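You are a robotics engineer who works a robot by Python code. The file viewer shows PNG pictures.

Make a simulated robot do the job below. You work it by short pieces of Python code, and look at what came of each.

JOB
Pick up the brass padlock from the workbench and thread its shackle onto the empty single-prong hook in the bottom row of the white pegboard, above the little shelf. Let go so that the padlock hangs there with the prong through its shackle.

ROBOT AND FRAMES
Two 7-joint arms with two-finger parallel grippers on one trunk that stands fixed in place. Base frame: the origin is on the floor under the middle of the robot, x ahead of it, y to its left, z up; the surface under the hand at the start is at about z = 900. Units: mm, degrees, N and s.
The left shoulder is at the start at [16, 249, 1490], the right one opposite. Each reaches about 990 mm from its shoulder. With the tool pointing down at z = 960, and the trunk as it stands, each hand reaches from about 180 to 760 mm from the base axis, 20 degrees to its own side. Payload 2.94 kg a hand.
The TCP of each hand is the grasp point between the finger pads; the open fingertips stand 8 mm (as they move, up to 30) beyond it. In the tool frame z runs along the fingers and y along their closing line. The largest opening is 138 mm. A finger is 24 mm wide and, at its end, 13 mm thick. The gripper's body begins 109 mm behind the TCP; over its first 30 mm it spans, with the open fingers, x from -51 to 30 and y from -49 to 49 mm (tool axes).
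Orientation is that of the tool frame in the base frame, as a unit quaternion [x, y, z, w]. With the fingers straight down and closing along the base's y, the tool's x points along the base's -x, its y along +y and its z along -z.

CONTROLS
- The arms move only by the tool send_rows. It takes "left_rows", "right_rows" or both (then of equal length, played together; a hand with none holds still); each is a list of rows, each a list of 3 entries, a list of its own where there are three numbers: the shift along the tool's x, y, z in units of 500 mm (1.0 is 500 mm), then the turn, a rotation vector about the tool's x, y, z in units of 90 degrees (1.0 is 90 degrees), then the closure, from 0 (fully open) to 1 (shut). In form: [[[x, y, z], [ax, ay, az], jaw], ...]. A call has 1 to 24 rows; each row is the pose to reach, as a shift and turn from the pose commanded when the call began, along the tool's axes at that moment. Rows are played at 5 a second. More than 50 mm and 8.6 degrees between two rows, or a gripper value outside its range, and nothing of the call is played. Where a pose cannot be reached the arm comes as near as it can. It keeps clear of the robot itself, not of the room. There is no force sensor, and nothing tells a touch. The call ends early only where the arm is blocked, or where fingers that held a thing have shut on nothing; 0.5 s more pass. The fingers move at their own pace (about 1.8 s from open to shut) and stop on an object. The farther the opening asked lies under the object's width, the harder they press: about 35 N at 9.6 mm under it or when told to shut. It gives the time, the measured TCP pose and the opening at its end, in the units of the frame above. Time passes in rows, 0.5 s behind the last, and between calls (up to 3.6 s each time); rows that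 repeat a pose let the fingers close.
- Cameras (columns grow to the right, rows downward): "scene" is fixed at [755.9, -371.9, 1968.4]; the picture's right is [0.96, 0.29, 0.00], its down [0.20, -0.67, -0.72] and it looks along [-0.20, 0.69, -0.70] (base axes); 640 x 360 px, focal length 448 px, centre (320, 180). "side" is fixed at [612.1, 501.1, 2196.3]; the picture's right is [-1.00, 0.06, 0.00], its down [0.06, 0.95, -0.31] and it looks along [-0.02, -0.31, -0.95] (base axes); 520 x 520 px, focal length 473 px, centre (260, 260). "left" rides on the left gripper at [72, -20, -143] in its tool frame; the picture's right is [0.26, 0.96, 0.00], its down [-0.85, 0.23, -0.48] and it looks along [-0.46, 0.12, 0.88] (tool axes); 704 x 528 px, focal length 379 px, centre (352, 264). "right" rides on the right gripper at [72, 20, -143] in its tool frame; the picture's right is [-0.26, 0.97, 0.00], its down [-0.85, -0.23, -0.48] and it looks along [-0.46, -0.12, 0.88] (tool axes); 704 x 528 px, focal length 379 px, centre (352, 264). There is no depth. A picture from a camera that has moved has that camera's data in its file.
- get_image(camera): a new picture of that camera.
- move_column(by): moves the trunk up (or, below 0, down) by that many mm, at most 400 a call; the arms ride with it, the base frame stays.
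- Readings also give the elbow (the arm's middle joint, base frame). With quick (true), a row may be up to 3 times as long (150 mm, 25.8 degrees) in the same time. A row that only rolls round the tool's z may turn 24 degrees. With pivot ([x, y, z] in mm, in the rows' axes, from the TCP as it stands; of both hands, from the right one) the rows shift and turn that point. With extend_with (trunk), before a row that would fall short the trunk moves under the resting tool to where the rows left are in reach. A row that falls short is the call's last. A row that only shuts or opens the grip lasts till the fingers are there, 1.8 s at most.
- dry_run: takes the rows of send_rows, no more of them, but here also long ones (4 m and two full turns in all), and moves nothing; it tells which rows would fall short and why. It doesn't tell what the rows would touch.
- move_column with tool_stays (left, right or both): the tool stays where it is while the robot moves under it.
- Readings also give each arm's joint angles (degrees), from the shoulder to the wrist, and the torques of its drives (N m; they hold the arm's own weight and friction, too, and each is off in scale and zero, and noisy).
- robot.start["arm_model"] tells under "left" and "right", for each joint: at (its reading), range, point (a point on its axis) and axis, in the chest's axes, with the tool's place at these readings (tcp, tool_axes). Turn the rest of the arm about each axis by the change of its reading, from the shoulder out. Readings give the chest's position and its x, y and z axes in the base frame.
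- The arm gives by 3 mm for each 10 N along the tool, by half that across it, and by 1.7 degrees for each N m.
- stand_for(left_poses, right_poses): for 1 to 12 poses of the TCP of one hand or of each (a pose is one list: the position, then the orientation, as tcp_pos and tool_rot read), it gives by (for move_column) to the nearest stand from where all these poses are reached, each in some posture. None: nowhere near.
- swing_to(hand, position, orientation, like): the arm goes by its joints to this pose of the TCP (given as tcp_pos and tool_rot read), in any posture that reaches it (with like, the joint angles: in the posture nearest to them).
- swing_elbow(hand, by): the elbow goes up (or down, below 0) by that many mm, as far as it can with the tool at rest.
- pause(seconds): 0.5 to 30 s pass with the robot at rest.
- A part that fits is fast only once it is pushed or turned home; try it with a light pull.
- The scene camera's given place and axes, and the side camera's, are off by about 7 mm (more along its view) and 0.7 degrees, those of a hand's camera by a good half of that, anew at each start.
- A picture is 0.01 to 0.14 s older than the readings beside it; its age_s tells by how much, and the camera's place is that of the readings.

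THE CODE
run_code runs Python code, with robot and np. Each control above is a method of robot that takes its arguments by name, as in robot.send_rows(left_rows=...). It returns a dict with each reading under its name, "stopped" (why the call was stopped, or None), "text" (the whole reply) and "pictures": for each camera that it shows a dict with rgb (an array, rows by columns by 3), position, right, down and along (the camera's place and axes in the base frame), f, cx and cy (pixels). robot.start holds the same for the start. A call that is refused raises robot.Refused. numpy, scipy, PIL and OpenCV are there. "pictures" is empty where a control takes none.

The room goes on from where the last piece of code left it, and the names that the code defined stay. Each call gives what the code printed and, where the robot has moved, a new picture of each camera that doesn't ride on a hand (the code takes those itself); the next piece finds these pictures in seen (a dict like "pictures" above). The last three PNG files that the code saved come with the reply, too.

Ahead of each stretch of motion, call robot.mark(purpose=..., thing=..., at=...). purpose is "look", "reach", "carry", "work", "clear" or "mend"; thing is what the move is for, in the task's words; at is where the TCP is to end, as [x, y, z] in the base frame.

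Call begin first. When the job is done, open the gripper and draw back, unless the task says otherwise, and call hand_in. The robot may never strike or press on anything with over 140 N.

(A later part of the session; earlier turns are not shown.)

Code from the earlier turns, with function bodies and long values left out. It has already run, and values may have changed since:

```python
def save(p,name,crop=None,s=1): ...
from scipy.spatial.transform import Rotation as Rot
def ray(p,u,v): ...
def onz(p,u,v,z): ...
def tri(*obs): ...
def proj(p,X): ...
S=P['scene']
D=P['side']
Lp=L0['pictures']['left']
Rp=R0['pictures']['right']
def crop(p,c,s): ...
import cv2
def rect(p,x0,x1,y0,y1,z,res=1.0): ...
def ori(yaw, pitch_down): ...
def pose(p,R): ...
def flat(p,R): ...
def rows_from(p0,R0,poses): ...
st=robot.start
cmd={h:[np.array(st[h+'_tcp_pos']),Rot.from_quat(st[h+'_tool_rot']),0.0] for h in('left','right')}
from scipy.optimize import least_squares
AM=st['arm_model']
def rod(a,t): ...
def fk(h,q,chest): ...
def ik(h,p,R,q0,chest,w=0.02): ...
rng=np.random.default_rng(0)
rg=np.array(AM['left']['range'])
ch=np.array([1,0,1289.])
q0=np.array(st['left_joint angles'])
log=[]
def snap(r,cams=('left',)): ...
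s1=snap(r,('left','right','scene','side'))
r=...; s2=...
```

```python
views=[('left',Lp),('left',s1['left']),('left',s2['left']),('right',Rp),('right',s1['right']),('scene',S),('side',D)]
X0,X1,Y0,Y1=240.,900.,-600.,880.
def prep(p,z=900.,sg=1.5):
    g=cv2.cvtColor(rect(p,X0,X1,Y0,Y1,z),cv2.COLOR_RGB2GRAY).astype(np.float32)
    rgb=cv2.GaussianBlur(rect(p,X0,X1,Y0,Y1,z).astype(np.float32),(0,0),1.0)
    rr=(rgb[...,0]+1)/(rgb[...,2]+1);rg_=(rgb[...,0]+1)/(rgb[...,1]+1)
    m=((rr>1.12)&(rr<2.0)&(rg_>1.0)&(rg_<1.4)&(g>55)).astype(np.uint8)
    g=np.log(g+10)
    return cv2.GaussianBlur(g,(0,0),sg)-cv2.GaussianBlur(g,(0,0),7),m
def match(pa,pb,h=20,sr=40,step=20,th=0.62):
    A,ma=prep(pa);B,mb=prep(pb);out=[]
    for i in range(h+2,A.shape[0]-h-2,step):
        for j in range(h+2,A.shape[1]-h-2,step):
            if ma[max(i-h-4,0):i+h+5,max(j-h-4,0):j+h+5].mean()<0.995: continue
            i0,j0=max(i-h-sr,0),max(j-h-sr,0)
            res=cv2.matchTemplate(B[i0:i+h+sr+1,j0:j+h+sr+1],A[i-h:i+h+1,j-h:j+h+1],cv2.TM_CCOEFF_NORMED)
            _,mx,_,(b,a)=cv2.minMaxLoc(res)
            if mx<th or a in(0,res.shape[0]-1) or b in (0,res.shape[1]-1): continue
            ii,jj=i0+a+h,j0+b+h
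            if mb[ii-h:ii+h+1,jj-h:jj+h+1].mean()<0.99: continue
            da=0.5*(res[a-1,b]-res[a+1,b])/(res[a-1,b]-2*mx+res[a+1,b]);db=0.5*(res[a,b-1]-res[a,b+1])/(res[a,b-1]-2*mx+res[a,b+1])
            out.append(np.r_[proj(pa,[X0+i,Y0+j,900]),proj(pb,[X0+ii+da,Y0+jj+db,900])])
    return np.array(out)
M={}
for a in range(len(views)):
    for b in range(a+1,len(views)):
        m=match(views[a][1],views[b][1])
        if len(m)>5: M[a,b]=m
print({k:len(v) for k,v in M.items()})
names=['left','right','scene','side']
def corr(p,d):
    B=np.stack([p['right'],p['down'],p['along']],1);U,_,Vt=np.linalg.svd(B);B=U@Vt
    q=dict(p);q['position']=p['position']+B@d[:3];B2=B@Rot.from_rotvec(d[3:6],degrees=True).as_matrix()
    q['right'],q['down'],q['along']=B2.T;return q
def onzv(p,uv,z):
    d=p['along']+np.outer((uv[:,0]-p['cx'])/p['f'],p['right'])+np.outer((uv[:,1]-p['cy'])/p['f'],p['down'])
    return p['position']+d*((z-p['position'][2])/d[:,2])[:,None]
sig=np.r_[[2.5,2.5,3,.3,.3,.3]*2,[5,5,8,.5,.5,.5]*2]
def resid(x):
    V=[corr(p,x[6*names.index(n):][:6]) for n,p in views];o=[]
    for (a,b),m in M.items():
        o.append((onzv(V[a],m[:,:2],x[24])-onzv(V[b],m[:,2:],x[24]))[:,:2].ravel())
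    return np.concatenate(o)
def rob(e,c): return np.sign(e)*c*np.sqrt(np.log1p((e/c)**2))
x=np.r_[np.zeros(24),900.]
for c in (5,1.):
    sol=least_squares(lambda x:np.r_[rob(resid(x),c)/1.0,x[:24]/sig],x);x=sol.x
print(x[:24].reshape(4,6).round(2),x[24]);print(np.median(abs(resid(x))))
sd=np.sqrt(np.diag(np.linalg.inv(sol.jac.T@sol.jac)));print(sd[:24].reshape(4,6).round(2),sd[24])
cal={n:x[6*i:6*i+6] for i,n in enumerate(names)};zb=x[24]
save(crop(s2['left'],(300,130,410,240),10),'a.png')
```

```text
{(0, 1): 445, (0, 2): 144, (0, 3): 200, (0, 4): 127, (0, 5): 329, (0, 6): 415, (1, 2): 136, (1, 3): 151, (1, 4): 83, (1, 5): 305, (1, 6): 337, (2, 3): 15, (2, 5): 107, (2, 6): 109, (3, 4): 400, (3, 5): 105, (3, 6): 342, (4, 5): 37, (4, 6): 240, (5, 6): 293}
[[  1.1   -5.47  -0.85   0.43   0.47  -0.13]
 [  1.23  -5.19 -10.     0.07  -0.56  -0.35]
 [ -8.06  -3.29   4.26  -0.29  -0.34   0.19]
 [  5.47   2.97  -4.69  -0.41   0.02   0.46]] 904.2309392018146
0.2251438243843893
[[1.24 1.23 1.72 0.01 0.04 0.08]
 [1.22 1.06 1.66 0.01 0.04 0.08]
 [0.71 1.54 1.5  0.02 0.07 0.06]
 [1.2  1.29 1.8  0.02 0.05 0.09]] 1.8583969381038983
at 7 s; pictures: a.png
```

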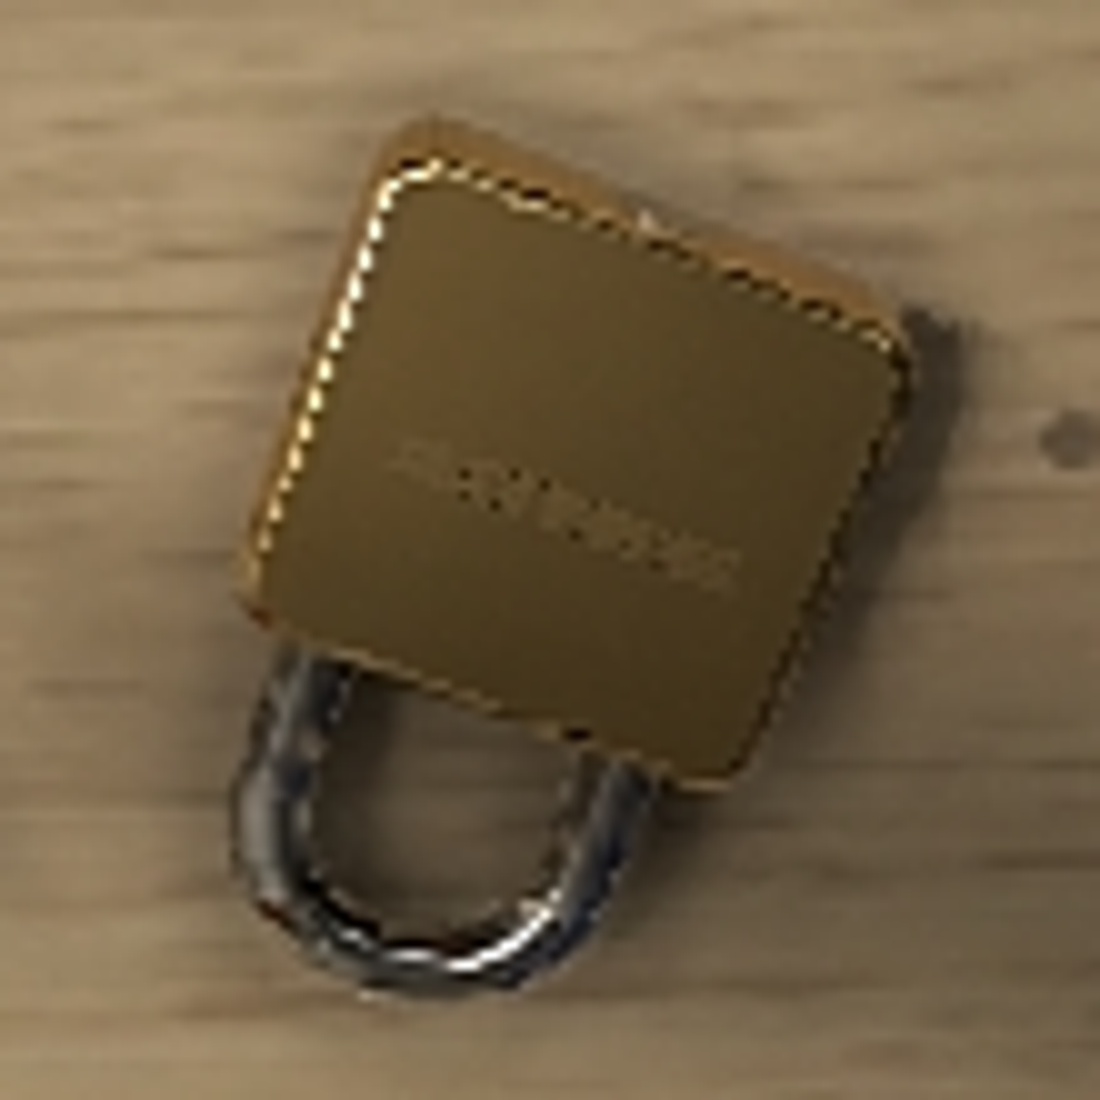

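```python
def run_ba(extra=None):
    nv=len(views)
    def resid(x):
        V=[corr(corr(p,x[25+6*i:][:6]),x[6*names.index(n):][:6]) for i,(n,p) in enumerate(views)];o=[]
        for (a,b),m in M.items():
            o.append((onzv(V[a],m[:,:2],x[24])-onzv(V[b],m[:,2:],x[24]))[:,:2].ravel())
        return np.concatenate(o)
    sv=np.tile([.5,.5,.5,.08,.08,.08],nv)
    x0=np.r_[x[:25],np.zeros(6*nv)]
    sol=least_squares(lambda x:np.r_[rob(resid(x),1.)/1.0,x[:24]/sig,x[25:]/sv,extra(x) if extra else []],x0)
    sd=np.sqrt(np.diag(np.linalg.inv(sol.jac.T@sol.jac)))
    print(sol.x[:24].reshape(4,6).round(2),sol.x[24].round(1),'sd',sd[:6].round(2),sd[24].round(1),np.median(abs(resid(sol.x))))
    return sol.x
x=run_ba()
cal={n:x[6*i:6*i+6] for i,n in enumerate(names)};zb=x[24]
def toolcam(p,r,h='left'):
    R=Rot.from_quat(r[h+'_tool_rot']).inv();q=dict(p)
    q['position']=R.apply(p['position']-np.array(r[h+'_tcp_pos']))
    for k in('right','down','along'): q[k]=R.apply(np.array(p[k]))
    return q
def onplane(p,u,v,ax,val):
    o,d=ray(p,u,v);return o+d*(val-o[ax])/d[ax]
for nm,c in (('nom',s2['left']),('cal',corr(s2['left'],cal['left']))):
    t=toolcam(c,s2['r']);print(nm,t['position'].round(1))
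    for (u,v),y in [((358,388),-69),((354,490),-69),((1012,553),69),((964,637),69),((268,450),-69),((270,570),-69),((1098,655),69),((1036,741),69)]:
        print('   ',onplane(t,u/2,v/2,1,y).round(1))
c=corr(s2['left'],cal['left'])
im=rect(c,520.,630.,545.,655.,zb+15,0.1)
save(im,'a.png')
save(np.hstack([crop(s2['left'],(110,175,210,295),8),crop(s2['left'],(470,265,570,385),8)]),'b.png')
```

```text
[[ 0.73 -2.69  3.7   0.22  0.32 -0.22]
 [ 0.57  1.45 -4.69  0.22 -0.33 -0.31]
 [-1.35 -2.84  5.81 -0.37 -0.37  0.15]
 [ 1.12  2.97 -1.4  -0.42 -0.07  0.44]] 903.9 sd [1.54 1.65 1.89 0.05 0.07 0.11] 2.0 0.13121704310256632
nom [  72.8  -20.9 -143.3]
    [ 16.4 -69.  -14.1]
    [ -4.6 -69.  -13.3]
    [ 7.3 69.   5.2]
    [-17.8  69.    6.3]
    [ 17.7 -69.  -45.4]
    [ -3.  -69.  -44.9]
    [  9.8  69.  -34.9]
    [-13.   69.  -33.5]
cal [  73.6  -20.4 -138.7]
    [ 16.1 -69.   -6.2]
    [ -5.6 -69.   -4.9]
    [10.2 69.   7.9]
    [-14.5  69.    8.8]
    [ 17.3 -69.  -38.3]
    [ -3.9 -69.  -37.5]
    [ 12.3  69.  -31.6]
    [-10.   69.  -30.3]
at 7 s; pictures: a.png, b.png
```

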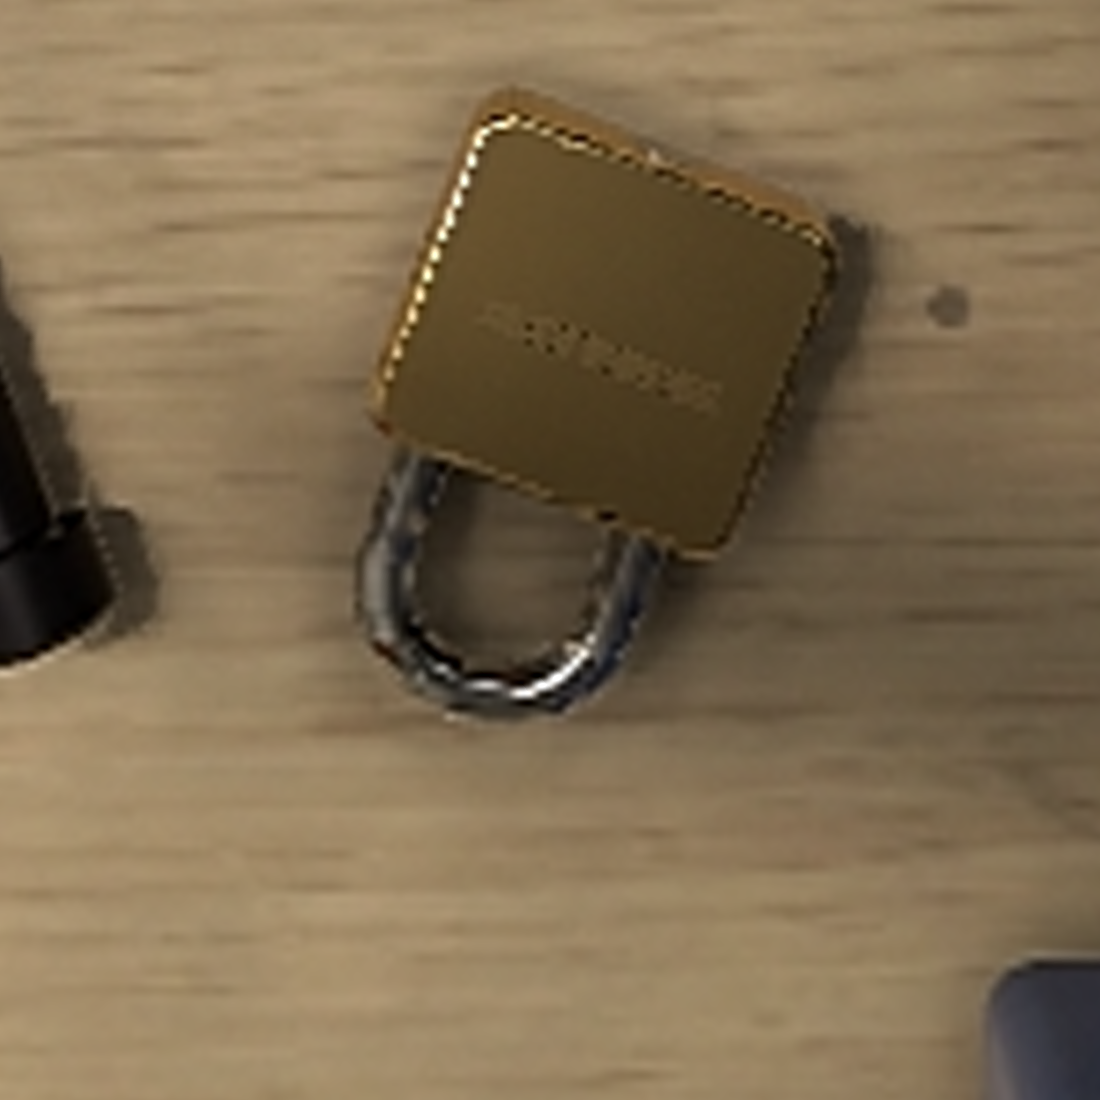

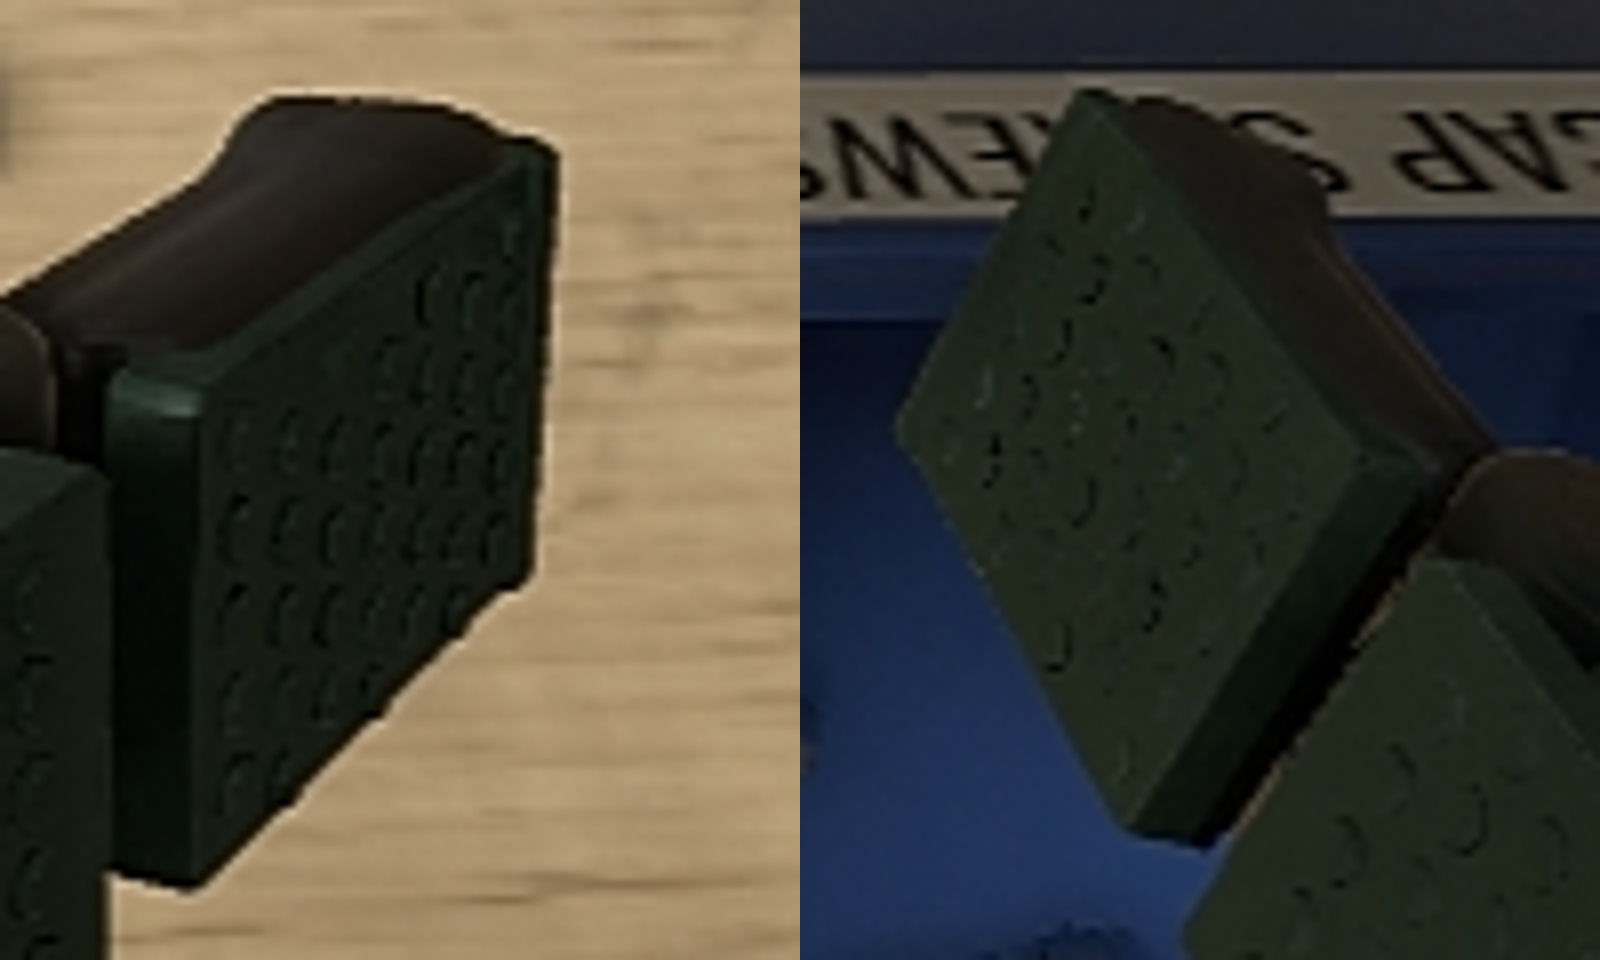

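```python
tn={'position':np.array([72.,-20,-143]),'f':378.8,'cx':352.,'cy':264.}
ts=[toolcam(a,b) for a,b in((Lp,st),(s1['left'],s1['r']),(s2['left'],s2['r']))]
for k in('position','right','down','along'): tn[k]=np.mean([t[k] for t in ts],0);print(k,[t[k].round(3) for t in ts])
fuv=np.array([(179.6,194.0),(176.9,247.5),(135.4,224.0),(134.4,286.5),(505.3,275.9),(481.6,318.8),(540.6,321.5),(510.6,369.0)])
def fing(d,g):
    zt,z0,w,hg=g
    Xs=[(sx*w,sy*hg,z) for sy in(-1,1) for z in(zt,z0) for sx in(1,-1)]
    return (proj(corr(tn,d),Xs)-fuv).ravel()
g0=np.array([8,-32,12,69.4]);gs=np.array([1.5,10,.5,.7])
dprior=cal['left'].copy();ds=np.array([2,2,2.2,.08,.1,.15])
s=least_squares(lambda v:np.r_[fing(v[:6],v[6:])/0.7,(v[:6]-dprior)/ds,(v[6:]-g0)/gs],np.r_[dprior,g0])
print(s.x.round(2),fing(s.x[:6],s.x[6:]).round(1))
gfit=s.x[6:]
x=run_ba(lambda x:fing(x[:6],gfit)/0.7)
cal={n:x[6*i:6*i+6] for i,n in enumerate(names)};zb=x[24]
print(corr(tn,cal['left'])['position'])
c=corr(s2['left'],cal['left'])
cs=[onz(c,300+u/10,130+v/10,zb+15) for u,v in((395,150),(925,345),(738,805),(240,620))]
print(np.round(cs,1),np.mean(cs,0))
for a,b in((0,3),(1,2),(0,1),(3,2)):
    d=cs[b]-cs[a];print(np.degrees(np.arctan2(d[1],d[0])),np.linalg.norm(d))
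Sc=corr(S,cal['scene']);Dc=corr(D,cal['side'])
print('top centre',tri((c,357.4,178.3),(Sc,330+247/12,175+254/12),(corr(Lp,cal['left']),405+325/12,178+275/12)))
print(tri((Sc,410+195/12,275+155/12),(Dc,70+882/12,105+207/12)),tri((Sc,410+250/12,275+265/12),(Dc,70+855/12,105+275/12)),tri((Sc,410+870/12,275+430/12),(Dc,70+432/12,105+320/12)))
```

```text
position [array([  73.6  ,  -19.213, -143.539]), array([  73.41 ,  -18.41 , -144.884]), array([  72.795,  -20.932, -143.272])]
right [array([0.263, 0.965, 0.003]), array([0.262, 0.965, 0.002]), array([0.262, 0.965, 0.001])]
down [array([-0.847,  0.232, -0.478]), array([-0.849,  0.232, -0.475]), array([-0.849,  0.231, -0.476])]
along [array([-0.461,  0.123,  0.879]), array([-0.459,  0.123,  0.88 ]), array([-0.459,  0.124,  0.879])]
[  2.22  -2.91   6.36   0.3    0.32  -0.17   6.73 -26.65  11.92  70.06] [-0.7 -1.5 -1.4 -1.7  0.7  1.1  1.1  1.3  0.9 -0.4  1.5 -0.5 -0.9  0.2
 -1.2  0.7]
[[ 2.31 -3.03  6.35  0.25  0.29 -0.16]
 [ 1.94  0.09 -2.73  0.22 -0.36 -0.26]
 [-1.18 -1.9   8.1  -0.37 -0.32  0.19]
 [ 0.44  5.11  0.23 -0.42 -0.05  0.5 ]] 901.2 sd [0.21 0.16 0.19 0.05 0.06 0.06] 0.7 0.13118339298551973
[  73.51917596  -17.20590449 -136.86701222]
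[[531.7 595.1 916.2]
 [544.9 630.9 916.2]
 [577.9 618.8 916.2]
 [563.8 583.4 916.2]] [554.56301099 607.04615506 916.23920459]
-20.0887099109553 34.16622444577314
-20.27237609061349 35.130660155516026
69.67736401412101 38.221852540975625
68.22742353550044 38.12538357953545
top centre (array([555.6, 607.2, 914.5]), [0.9, 0.7, 0.3])
(array([ 791.9,  -14.6, 1440.3]), [0.0, 0.0]) (array([ 800.8,  -15.1, 1422.2]), [0.3, 0.3]) (array([ 868.7,  -14.4, 1418.7]), [1.0, 1.0])
at 7 s; pictures: none, as the robot has not moved
```

```python
from scipy.spatial.transform import Slerp
cmd['left']=[np.array([558,600,1040.]),ori(-16,90),0.]
cmd['right']=[np.array(r['right_tcp_pos']),Rot.from_quat(r['right_tool_rot']),0.]
def seg(a,b,n,ease=True):
    sl=Slerp([0,1],Rot.concatenate([a[1],b[1]]));out=[]
    for i in range(1,n+1):
        t=i/n;s=(1-np.cos(np.pi*t))/2 if ease else t
        out.append((np.array(a[0])*(1-s)+np.array(b[0],float)*s,sl(s),a[2]+(b[2]-a[2])*t))
    return out
def go(left=None,right=None,dry=False,**kw):
    args={}
    if left: args['left_rows']=rows_from(*cmd['left'][:2],left)
    if right: args['right_rows']=rows_from(*cmd['right'][:2],right)
    if dry: return robot.dry_run(**args)
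    r=robot.send_rows(**args,**kw)
    for h,ps in(('left',left),('right',right)):
        if ps: cmd[h]=[np.array(ps[-1][0],float),ps[-1][1],ps[-1][2]]
    print('stopped:',r['stopped'])
    for k in('time_s','left_tcp_pos','left_tool_rot','left_opening','left_joint angles','left_joint torques','left_elbow','right_tcp_pos','chest position'): print(k,r[k])
    return r
robot.mark(purpose='reach',thing='brass padlock',at=[555,607,933])
path=seg(cmd['left'],([555,607,945],ori(-20.5,90),0.55),8)
path=[(p,R,min(0.55,0.55*(i+1)/6)) for i,(p,R,j) in enumerate(path)]
r=go(path)
s3=snap(r,('left','scene'))
save(s3['left'],'a.png',s=2)
save(crop(s3['scene'],(310,140,390,220),10),'b.png')
```

```text
stopped: None
time_s 9.9
left_tcp_pos [556.4, 606.5, 945.5]
left_tool_rot [0.178, 0.984, 0.0, 0.001]
left_opening 61.7
left_joint angles [59.2, 82.7, -72.6, 83.2, 95.6, -71.7, -7.7]
left_joint torques [21.34, 15.21, 13.13, -1.26, -1.29, -0.15, -0.11]
left_elbow [211.3, 585.2, 1309.6]
right_tcp_pos [498.1, -113.1, 1293.0]
chest position [10.9, 0.0, 1288.7]
at 10 s; pictures: scene, side, a.png, b.png
```

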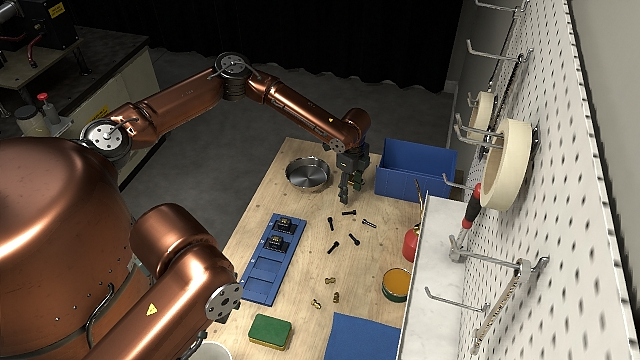

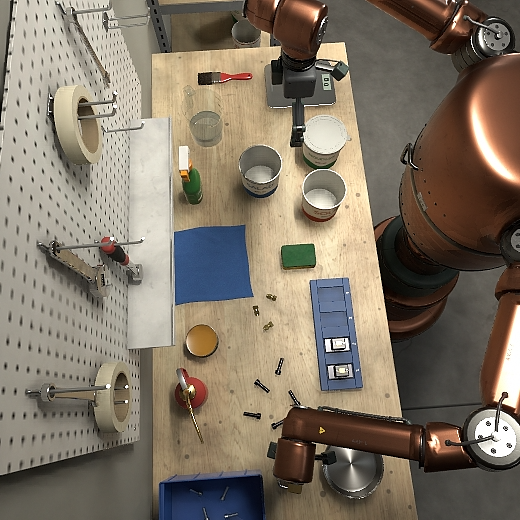

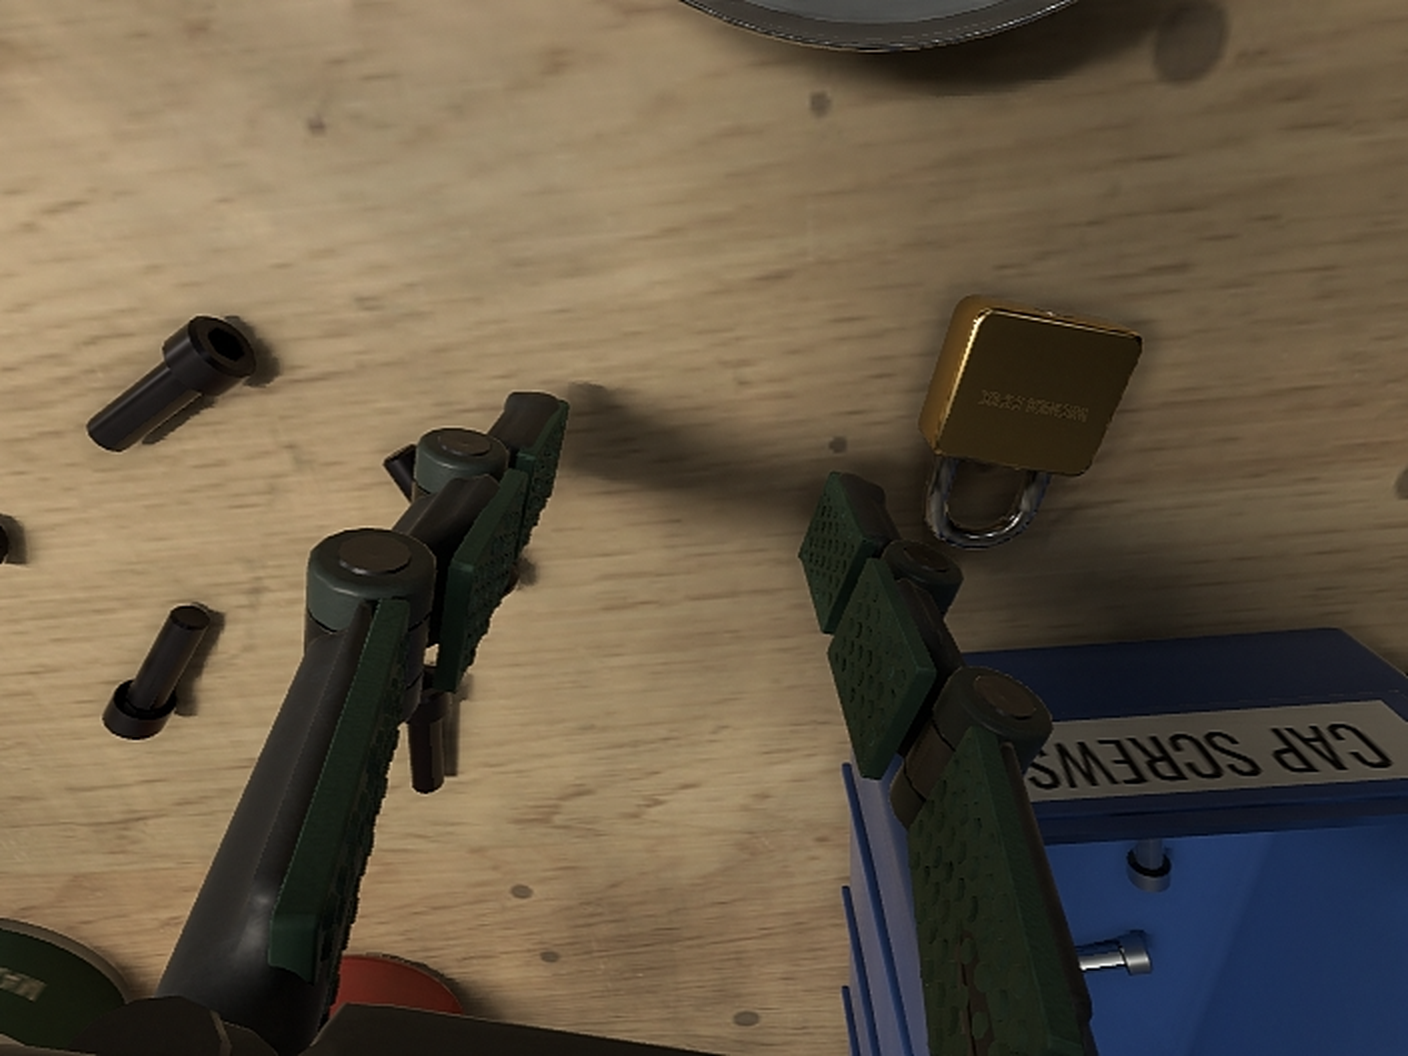

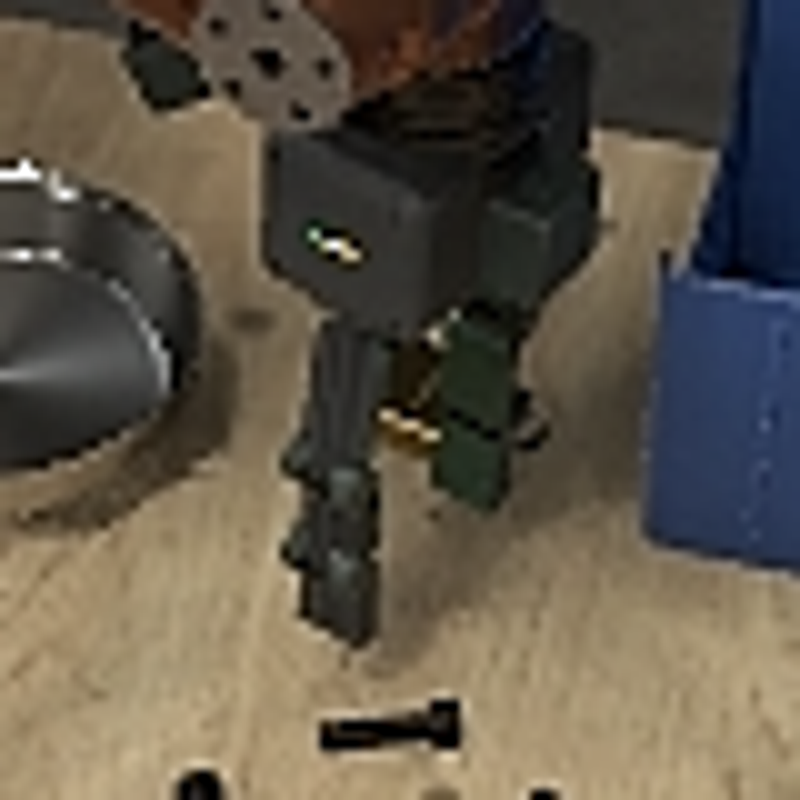

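```python
s4=snap(r,('left','scene','side'))
c3=corr(s3['left'],cal['left']);c4=corr(s4['left'],cal['left']);c2=corr(s2['left'],cal['left'])
print(np.abs(s4['left']['rgb'].astype(float)-s3['left']['rgb'])[140:280,450:580].mean())
save(np.hstack([rect(c2,440.,720.,460.,760.,zb,0.35),rect(c4,440.,720.,460.,760.,zb,0.35)]),'a.png')
save(crop(s4['left'],(445,138,585,283),8),'b.png')
save(crop(s4['left'],(235,185,455,325),7),'c.png')
```

```text
0.8004029304029304
at 10 s; pictures: a.png, b.png, c.png
```

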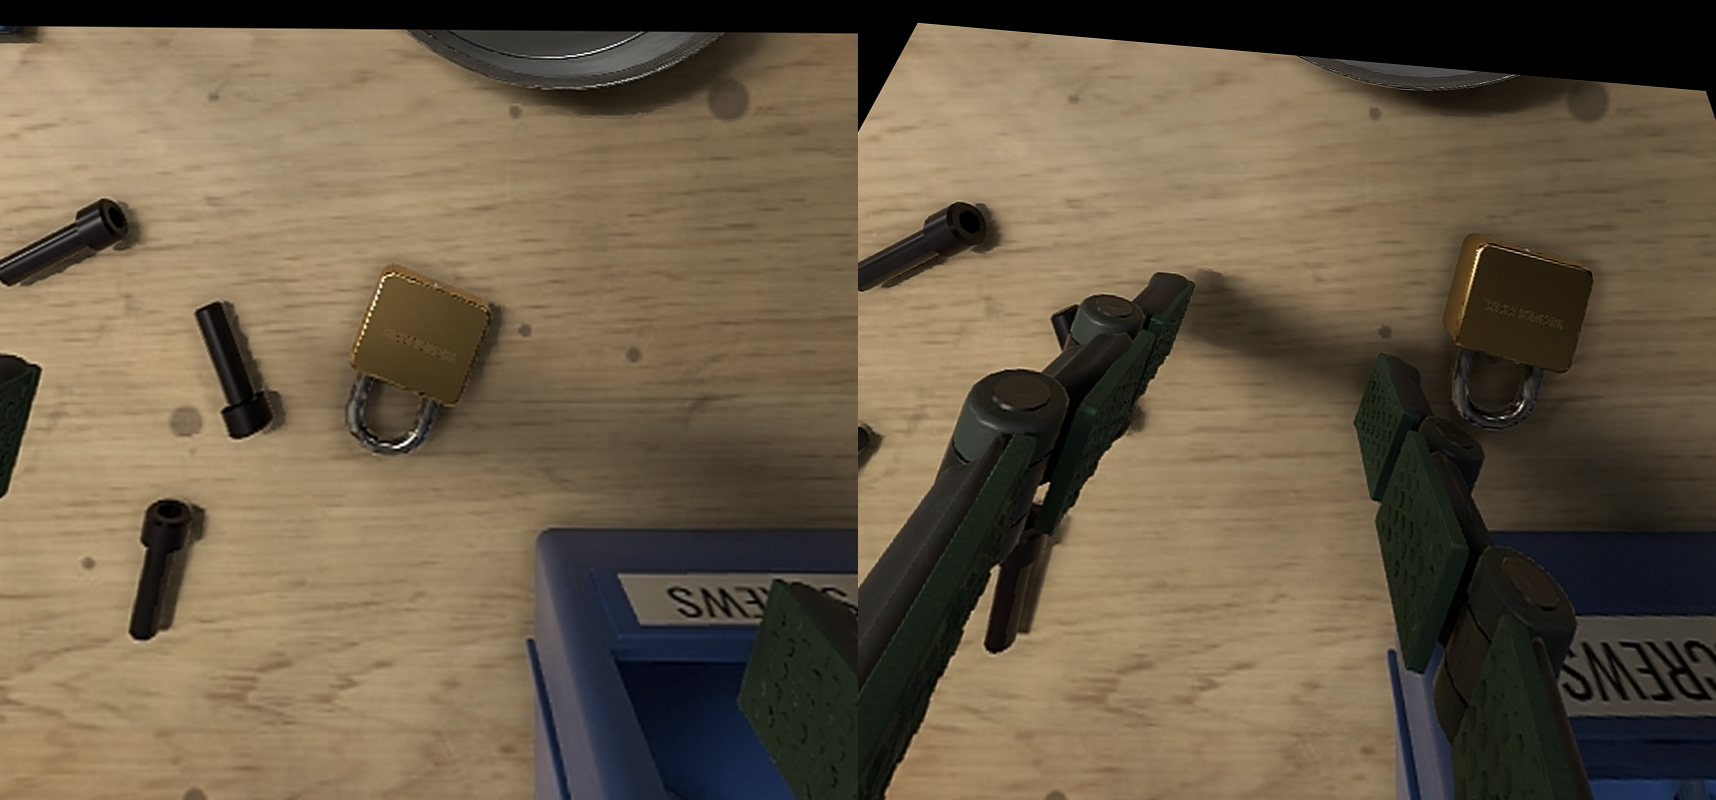

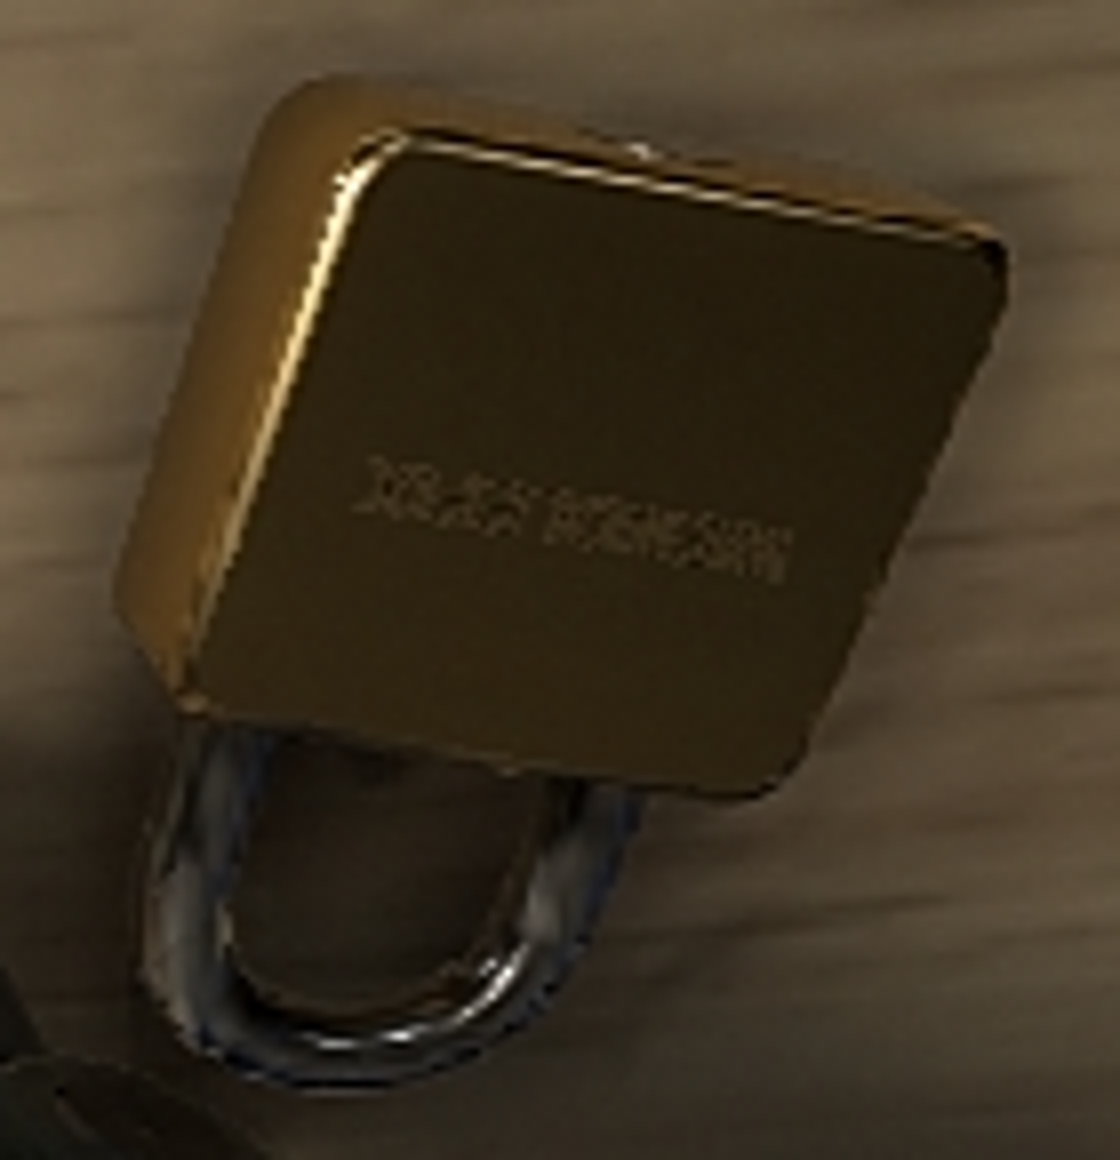

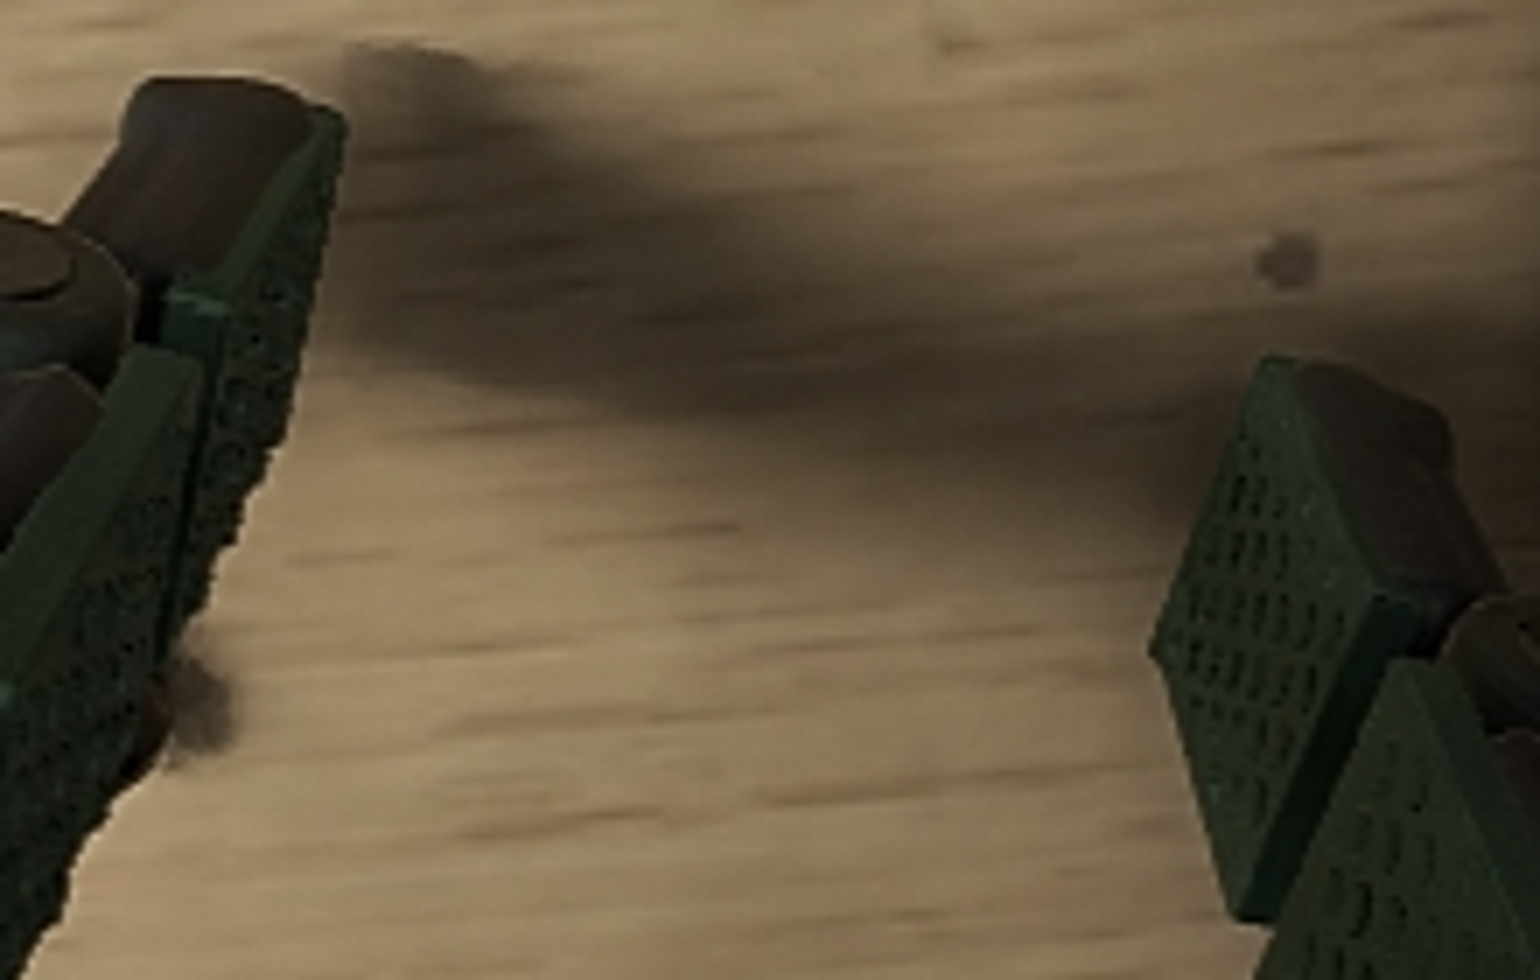

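```python
views.append(('left',s4['left']))
for a in (1,2):
    m=match(views[a][1],views[7][1]); M[a,7]=m; print(len(m))
x=run_ba(lambda x:fing(x[:6],gfit)/1.5)
cal={n:x[6*i:6*i+6] for i,n in enumerate(names)};zb=x[24]
print(x[25:].reshape(-1,6).round(2))
c=corr(corr(s4['left'],x[25+42:]),cal['left'])
cs=[onz(c,445+u/8,138+v/8,zb+15) for u,v in((360,125),(1030,238),(778,808),(175,708))]
print(np.round(cs,1),np.mean(cs,0))
for a,b in((0,3),(1,2),(0,1),(3,2)):
    d=cs[b]-cs[a];print(np.degrees(np.arctan2(d[1],d[0])),np.linalg.norm(d))
tc=corr(tn,cal['left'])
f2=np.array([(235+u/7,185+v/7) for u,v in((347,115),(1268,355),(1148,652),(225,305),(1385,595),(1232,918))])
s=least_squares(lambda v:(proj(tc,[(12,-v[2],v[0]),(12,v[2],v[0]),(-12,v[2],v[0]),(12,-v[2],v[1]),(12,v[2],v[1]),(-12,v[2],v[1])])-f2).ravel(),[27,-6,32])
print('finger tip z, base z, half gap',s.x,s.fun.round(1))
Sc=corr(S,cal['scene']);Dc=corr(D,cal['side']);c2=corr(s2['left'],cal['left'])
print('bin front bottom',onz(c2,822/2,517/2,zb),onz(c2,1158/2,516/2,zb))
print('bin top corner',tri((c2,878/2,722/2),(Sc,944/2.5,416/2.5)))
print('bowl rim',onz(c2,885/2,78/2,zb+40))
```

```text
60
61
[[ 2.28 -3.12  6.29  0.21  0.29 -0.17]
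 [ 1.82  0.24 -2.64  0.22 -0.35 -0.27]
 [-0.87 -1.87  7.72 -0.37 -0.34  0.18]
 [ 0.45  5.09 -0.12 -0.42 -0.06  0.49]] 901.0 sd [0.29 0.24 0.4  0.05 0.06 0.08] 0.6 0.13233396155283117
[[-0.1   0.01  0.07  0.09  0.04  0.01]
 [-0.18 -0.51  0.12 -0.   -0.01 -0.02]
 [ 0.47  0.43 -0.01 -0.06  0.   -0.04]
 [ 0.13 -0.12  0.68 -0.01 -0.05 -0.05]
 [-0.06  0.13 -0.75  0.03  0.03  0.03]
 [-0.01 -0.02  0.03 -0.01 -0.01  0.  ]
 [ 0.    0.05 -0.   -0.01 -0.    0.01]
 [-0.26  0.02 -0.16 -0.03 -0.02  0.03]]
[[520.9 672.2 916. ]
 [530.3 709.3 916. ]
 [563.9 700.7 916. ]
 [554.1 664.2 916. ]] [542.29492536 686.5793737  915.97199856]
-13.594414445855586 34.14792721776713
-14.42400356293507 34.6577491012295
75.82873858899164 38.242480042239464
75.05279307315796 37.74926918660708
finger tip z, base z, half gap [26.98271163 -6.30661112 32.22361694] [-1.6 -1.1  1.6 -0.4  2.1 -0.5  1.6  0.8 -2.1 -0.4 -0.8  1.2]
bin front bottom [625.28728635 650.87589345 900.97199856] [626.36939684 788.53084588 900.97199856]
bin top corner (array([ 625.2,  649.8, 1023.5]), [1.9, 1.9])
bowl rim [472.60233756 652.24948979 940.97199856]
at 10 s; pictures: none, as the robot has not moved
```

```python
G=np.array([542.0,686.6,933.])
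pts=[(555,608,955,-20.5),(553.5,617,968,-19.8),(550.5,636,974,-18.3),(546.5,659,974,-16.5),(543.5,677,968,-15),(542.2,685,956,-14.4),(542,686.6,943,-14.3),(542,686.6,936,-14.3),(*G,-14.3)]
path=[(np.array(p[:3],float),ori(p[3],90),0.55) for p in pts]
t=go(path,dry=True)['text'];print(t)
if 'would fall short' not in t:
    robot.mark(purpose='mend',thing='brass padlock',at=list(G))
    r=go(path)
    s5=snap(r,('left',))
    save(s5['left'],'a.png',s=2)
```

```text
every row is in reach
stopped: None
time_s 12.1
left_tcp_pos [544.3, 686.3, 933.4]
left_tool_rot [0.124, 0.992, 0.001, -0.001]
left_opening 61.7
left_joint angles [57.6, 81.3, -73.0, 69.0, 99.4, -71.5, -15.3]
left_joint torques [20.36, 17.01, 11.14, -1.54, -1.54, 0.02, -0.02]
left_elbow [214.9, 585.8, 1298.1]
right_tcp_pos [498.2, -112.9, 1293.0]
chest position [12.5, 1.0, 1287.8]
at 12 s; pictures: scene, side, a.png
```

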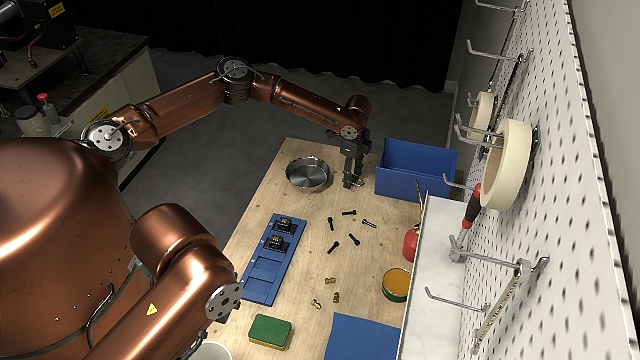

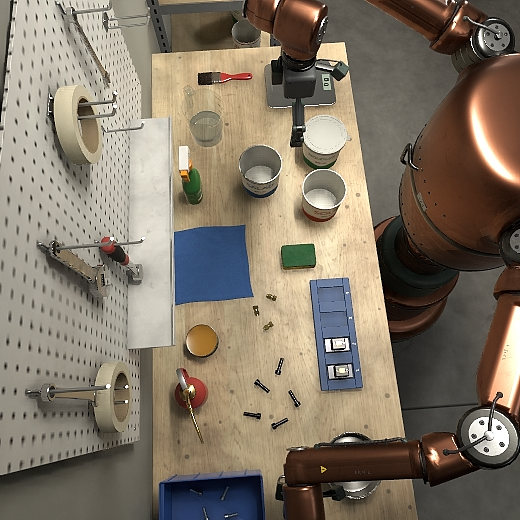

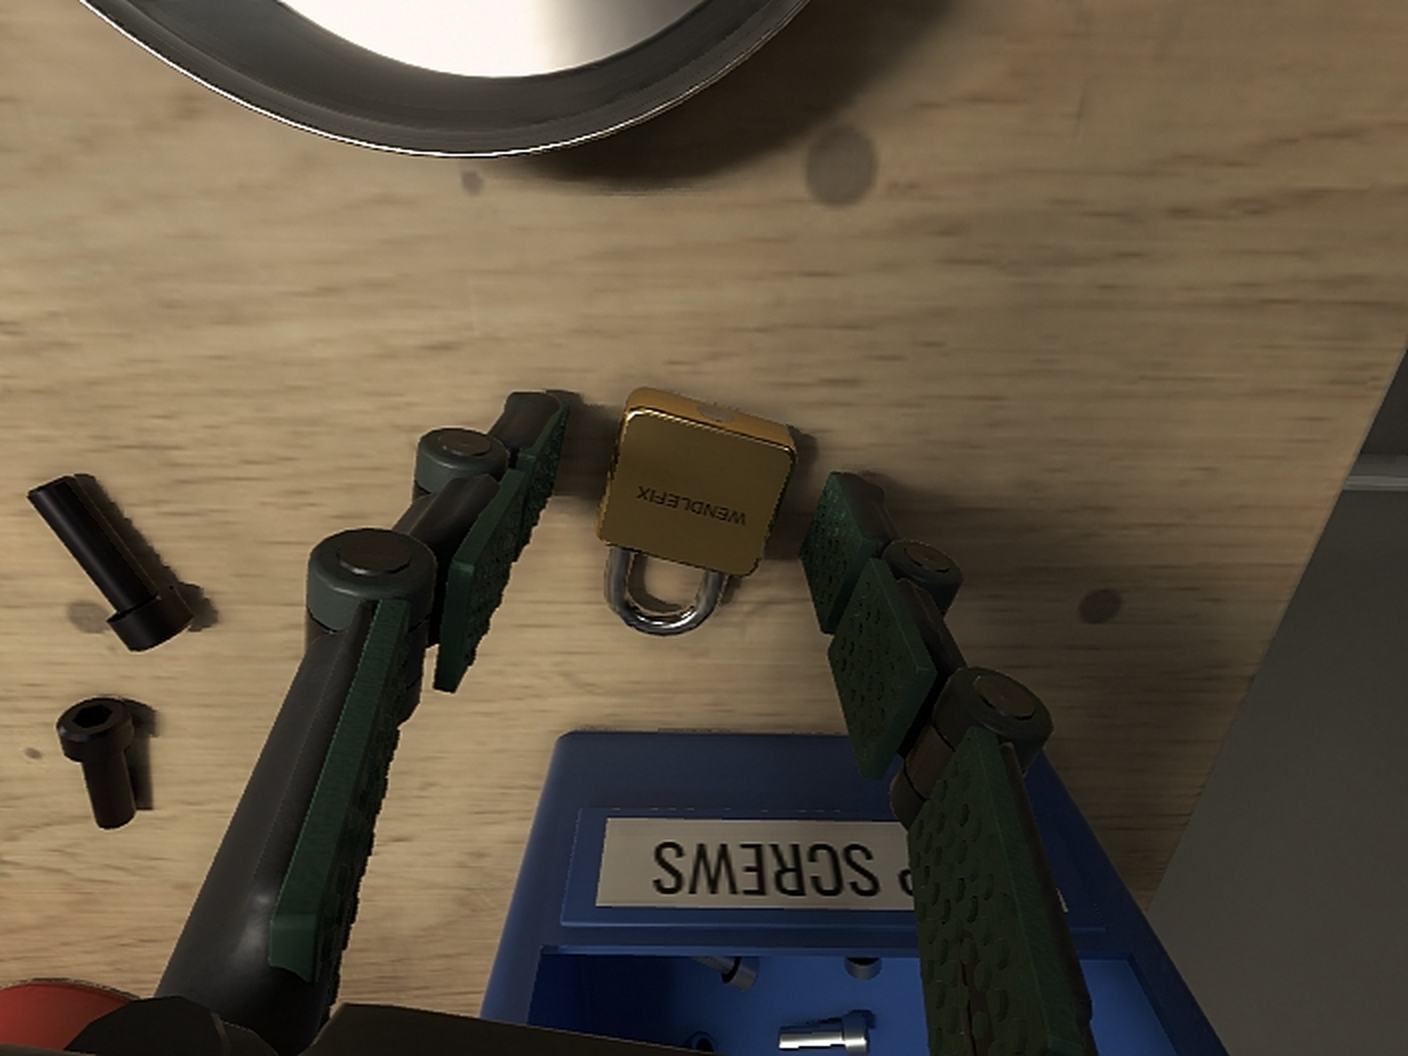

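```python
robot.mark(purpose='reach',thing='brass padlock',at=list(G))
r=go([(G,ori(-14.3,90),1.0)])
s6=snap(r,('left',))
save(crop(s6['left'],(250,170,450,340),6),'a.png')
```

```text
stopped: None
time_s 13.1
left_tcp_pos [544.1, 686.4, 932.9]
left_tool_rot [0.125, 0.992, 0.0, -0.003]
left_opening 40.0
left_joint angles [57.5, 81.2, -72.9, 69.0, 99.4, -71.5, -15.4]
left_joint torques [21.03, 18.12, 11.31, -1.67, -1.48, -0.17, -0.04]
left_elbow [214.9, 585.8, 1298.1]
right_tcp_pos [498.2, -113.0, 1293.0]
chest position [12.5, 0.9, 1287.7]
at 13 s; pictures: scene, side, a.png
```

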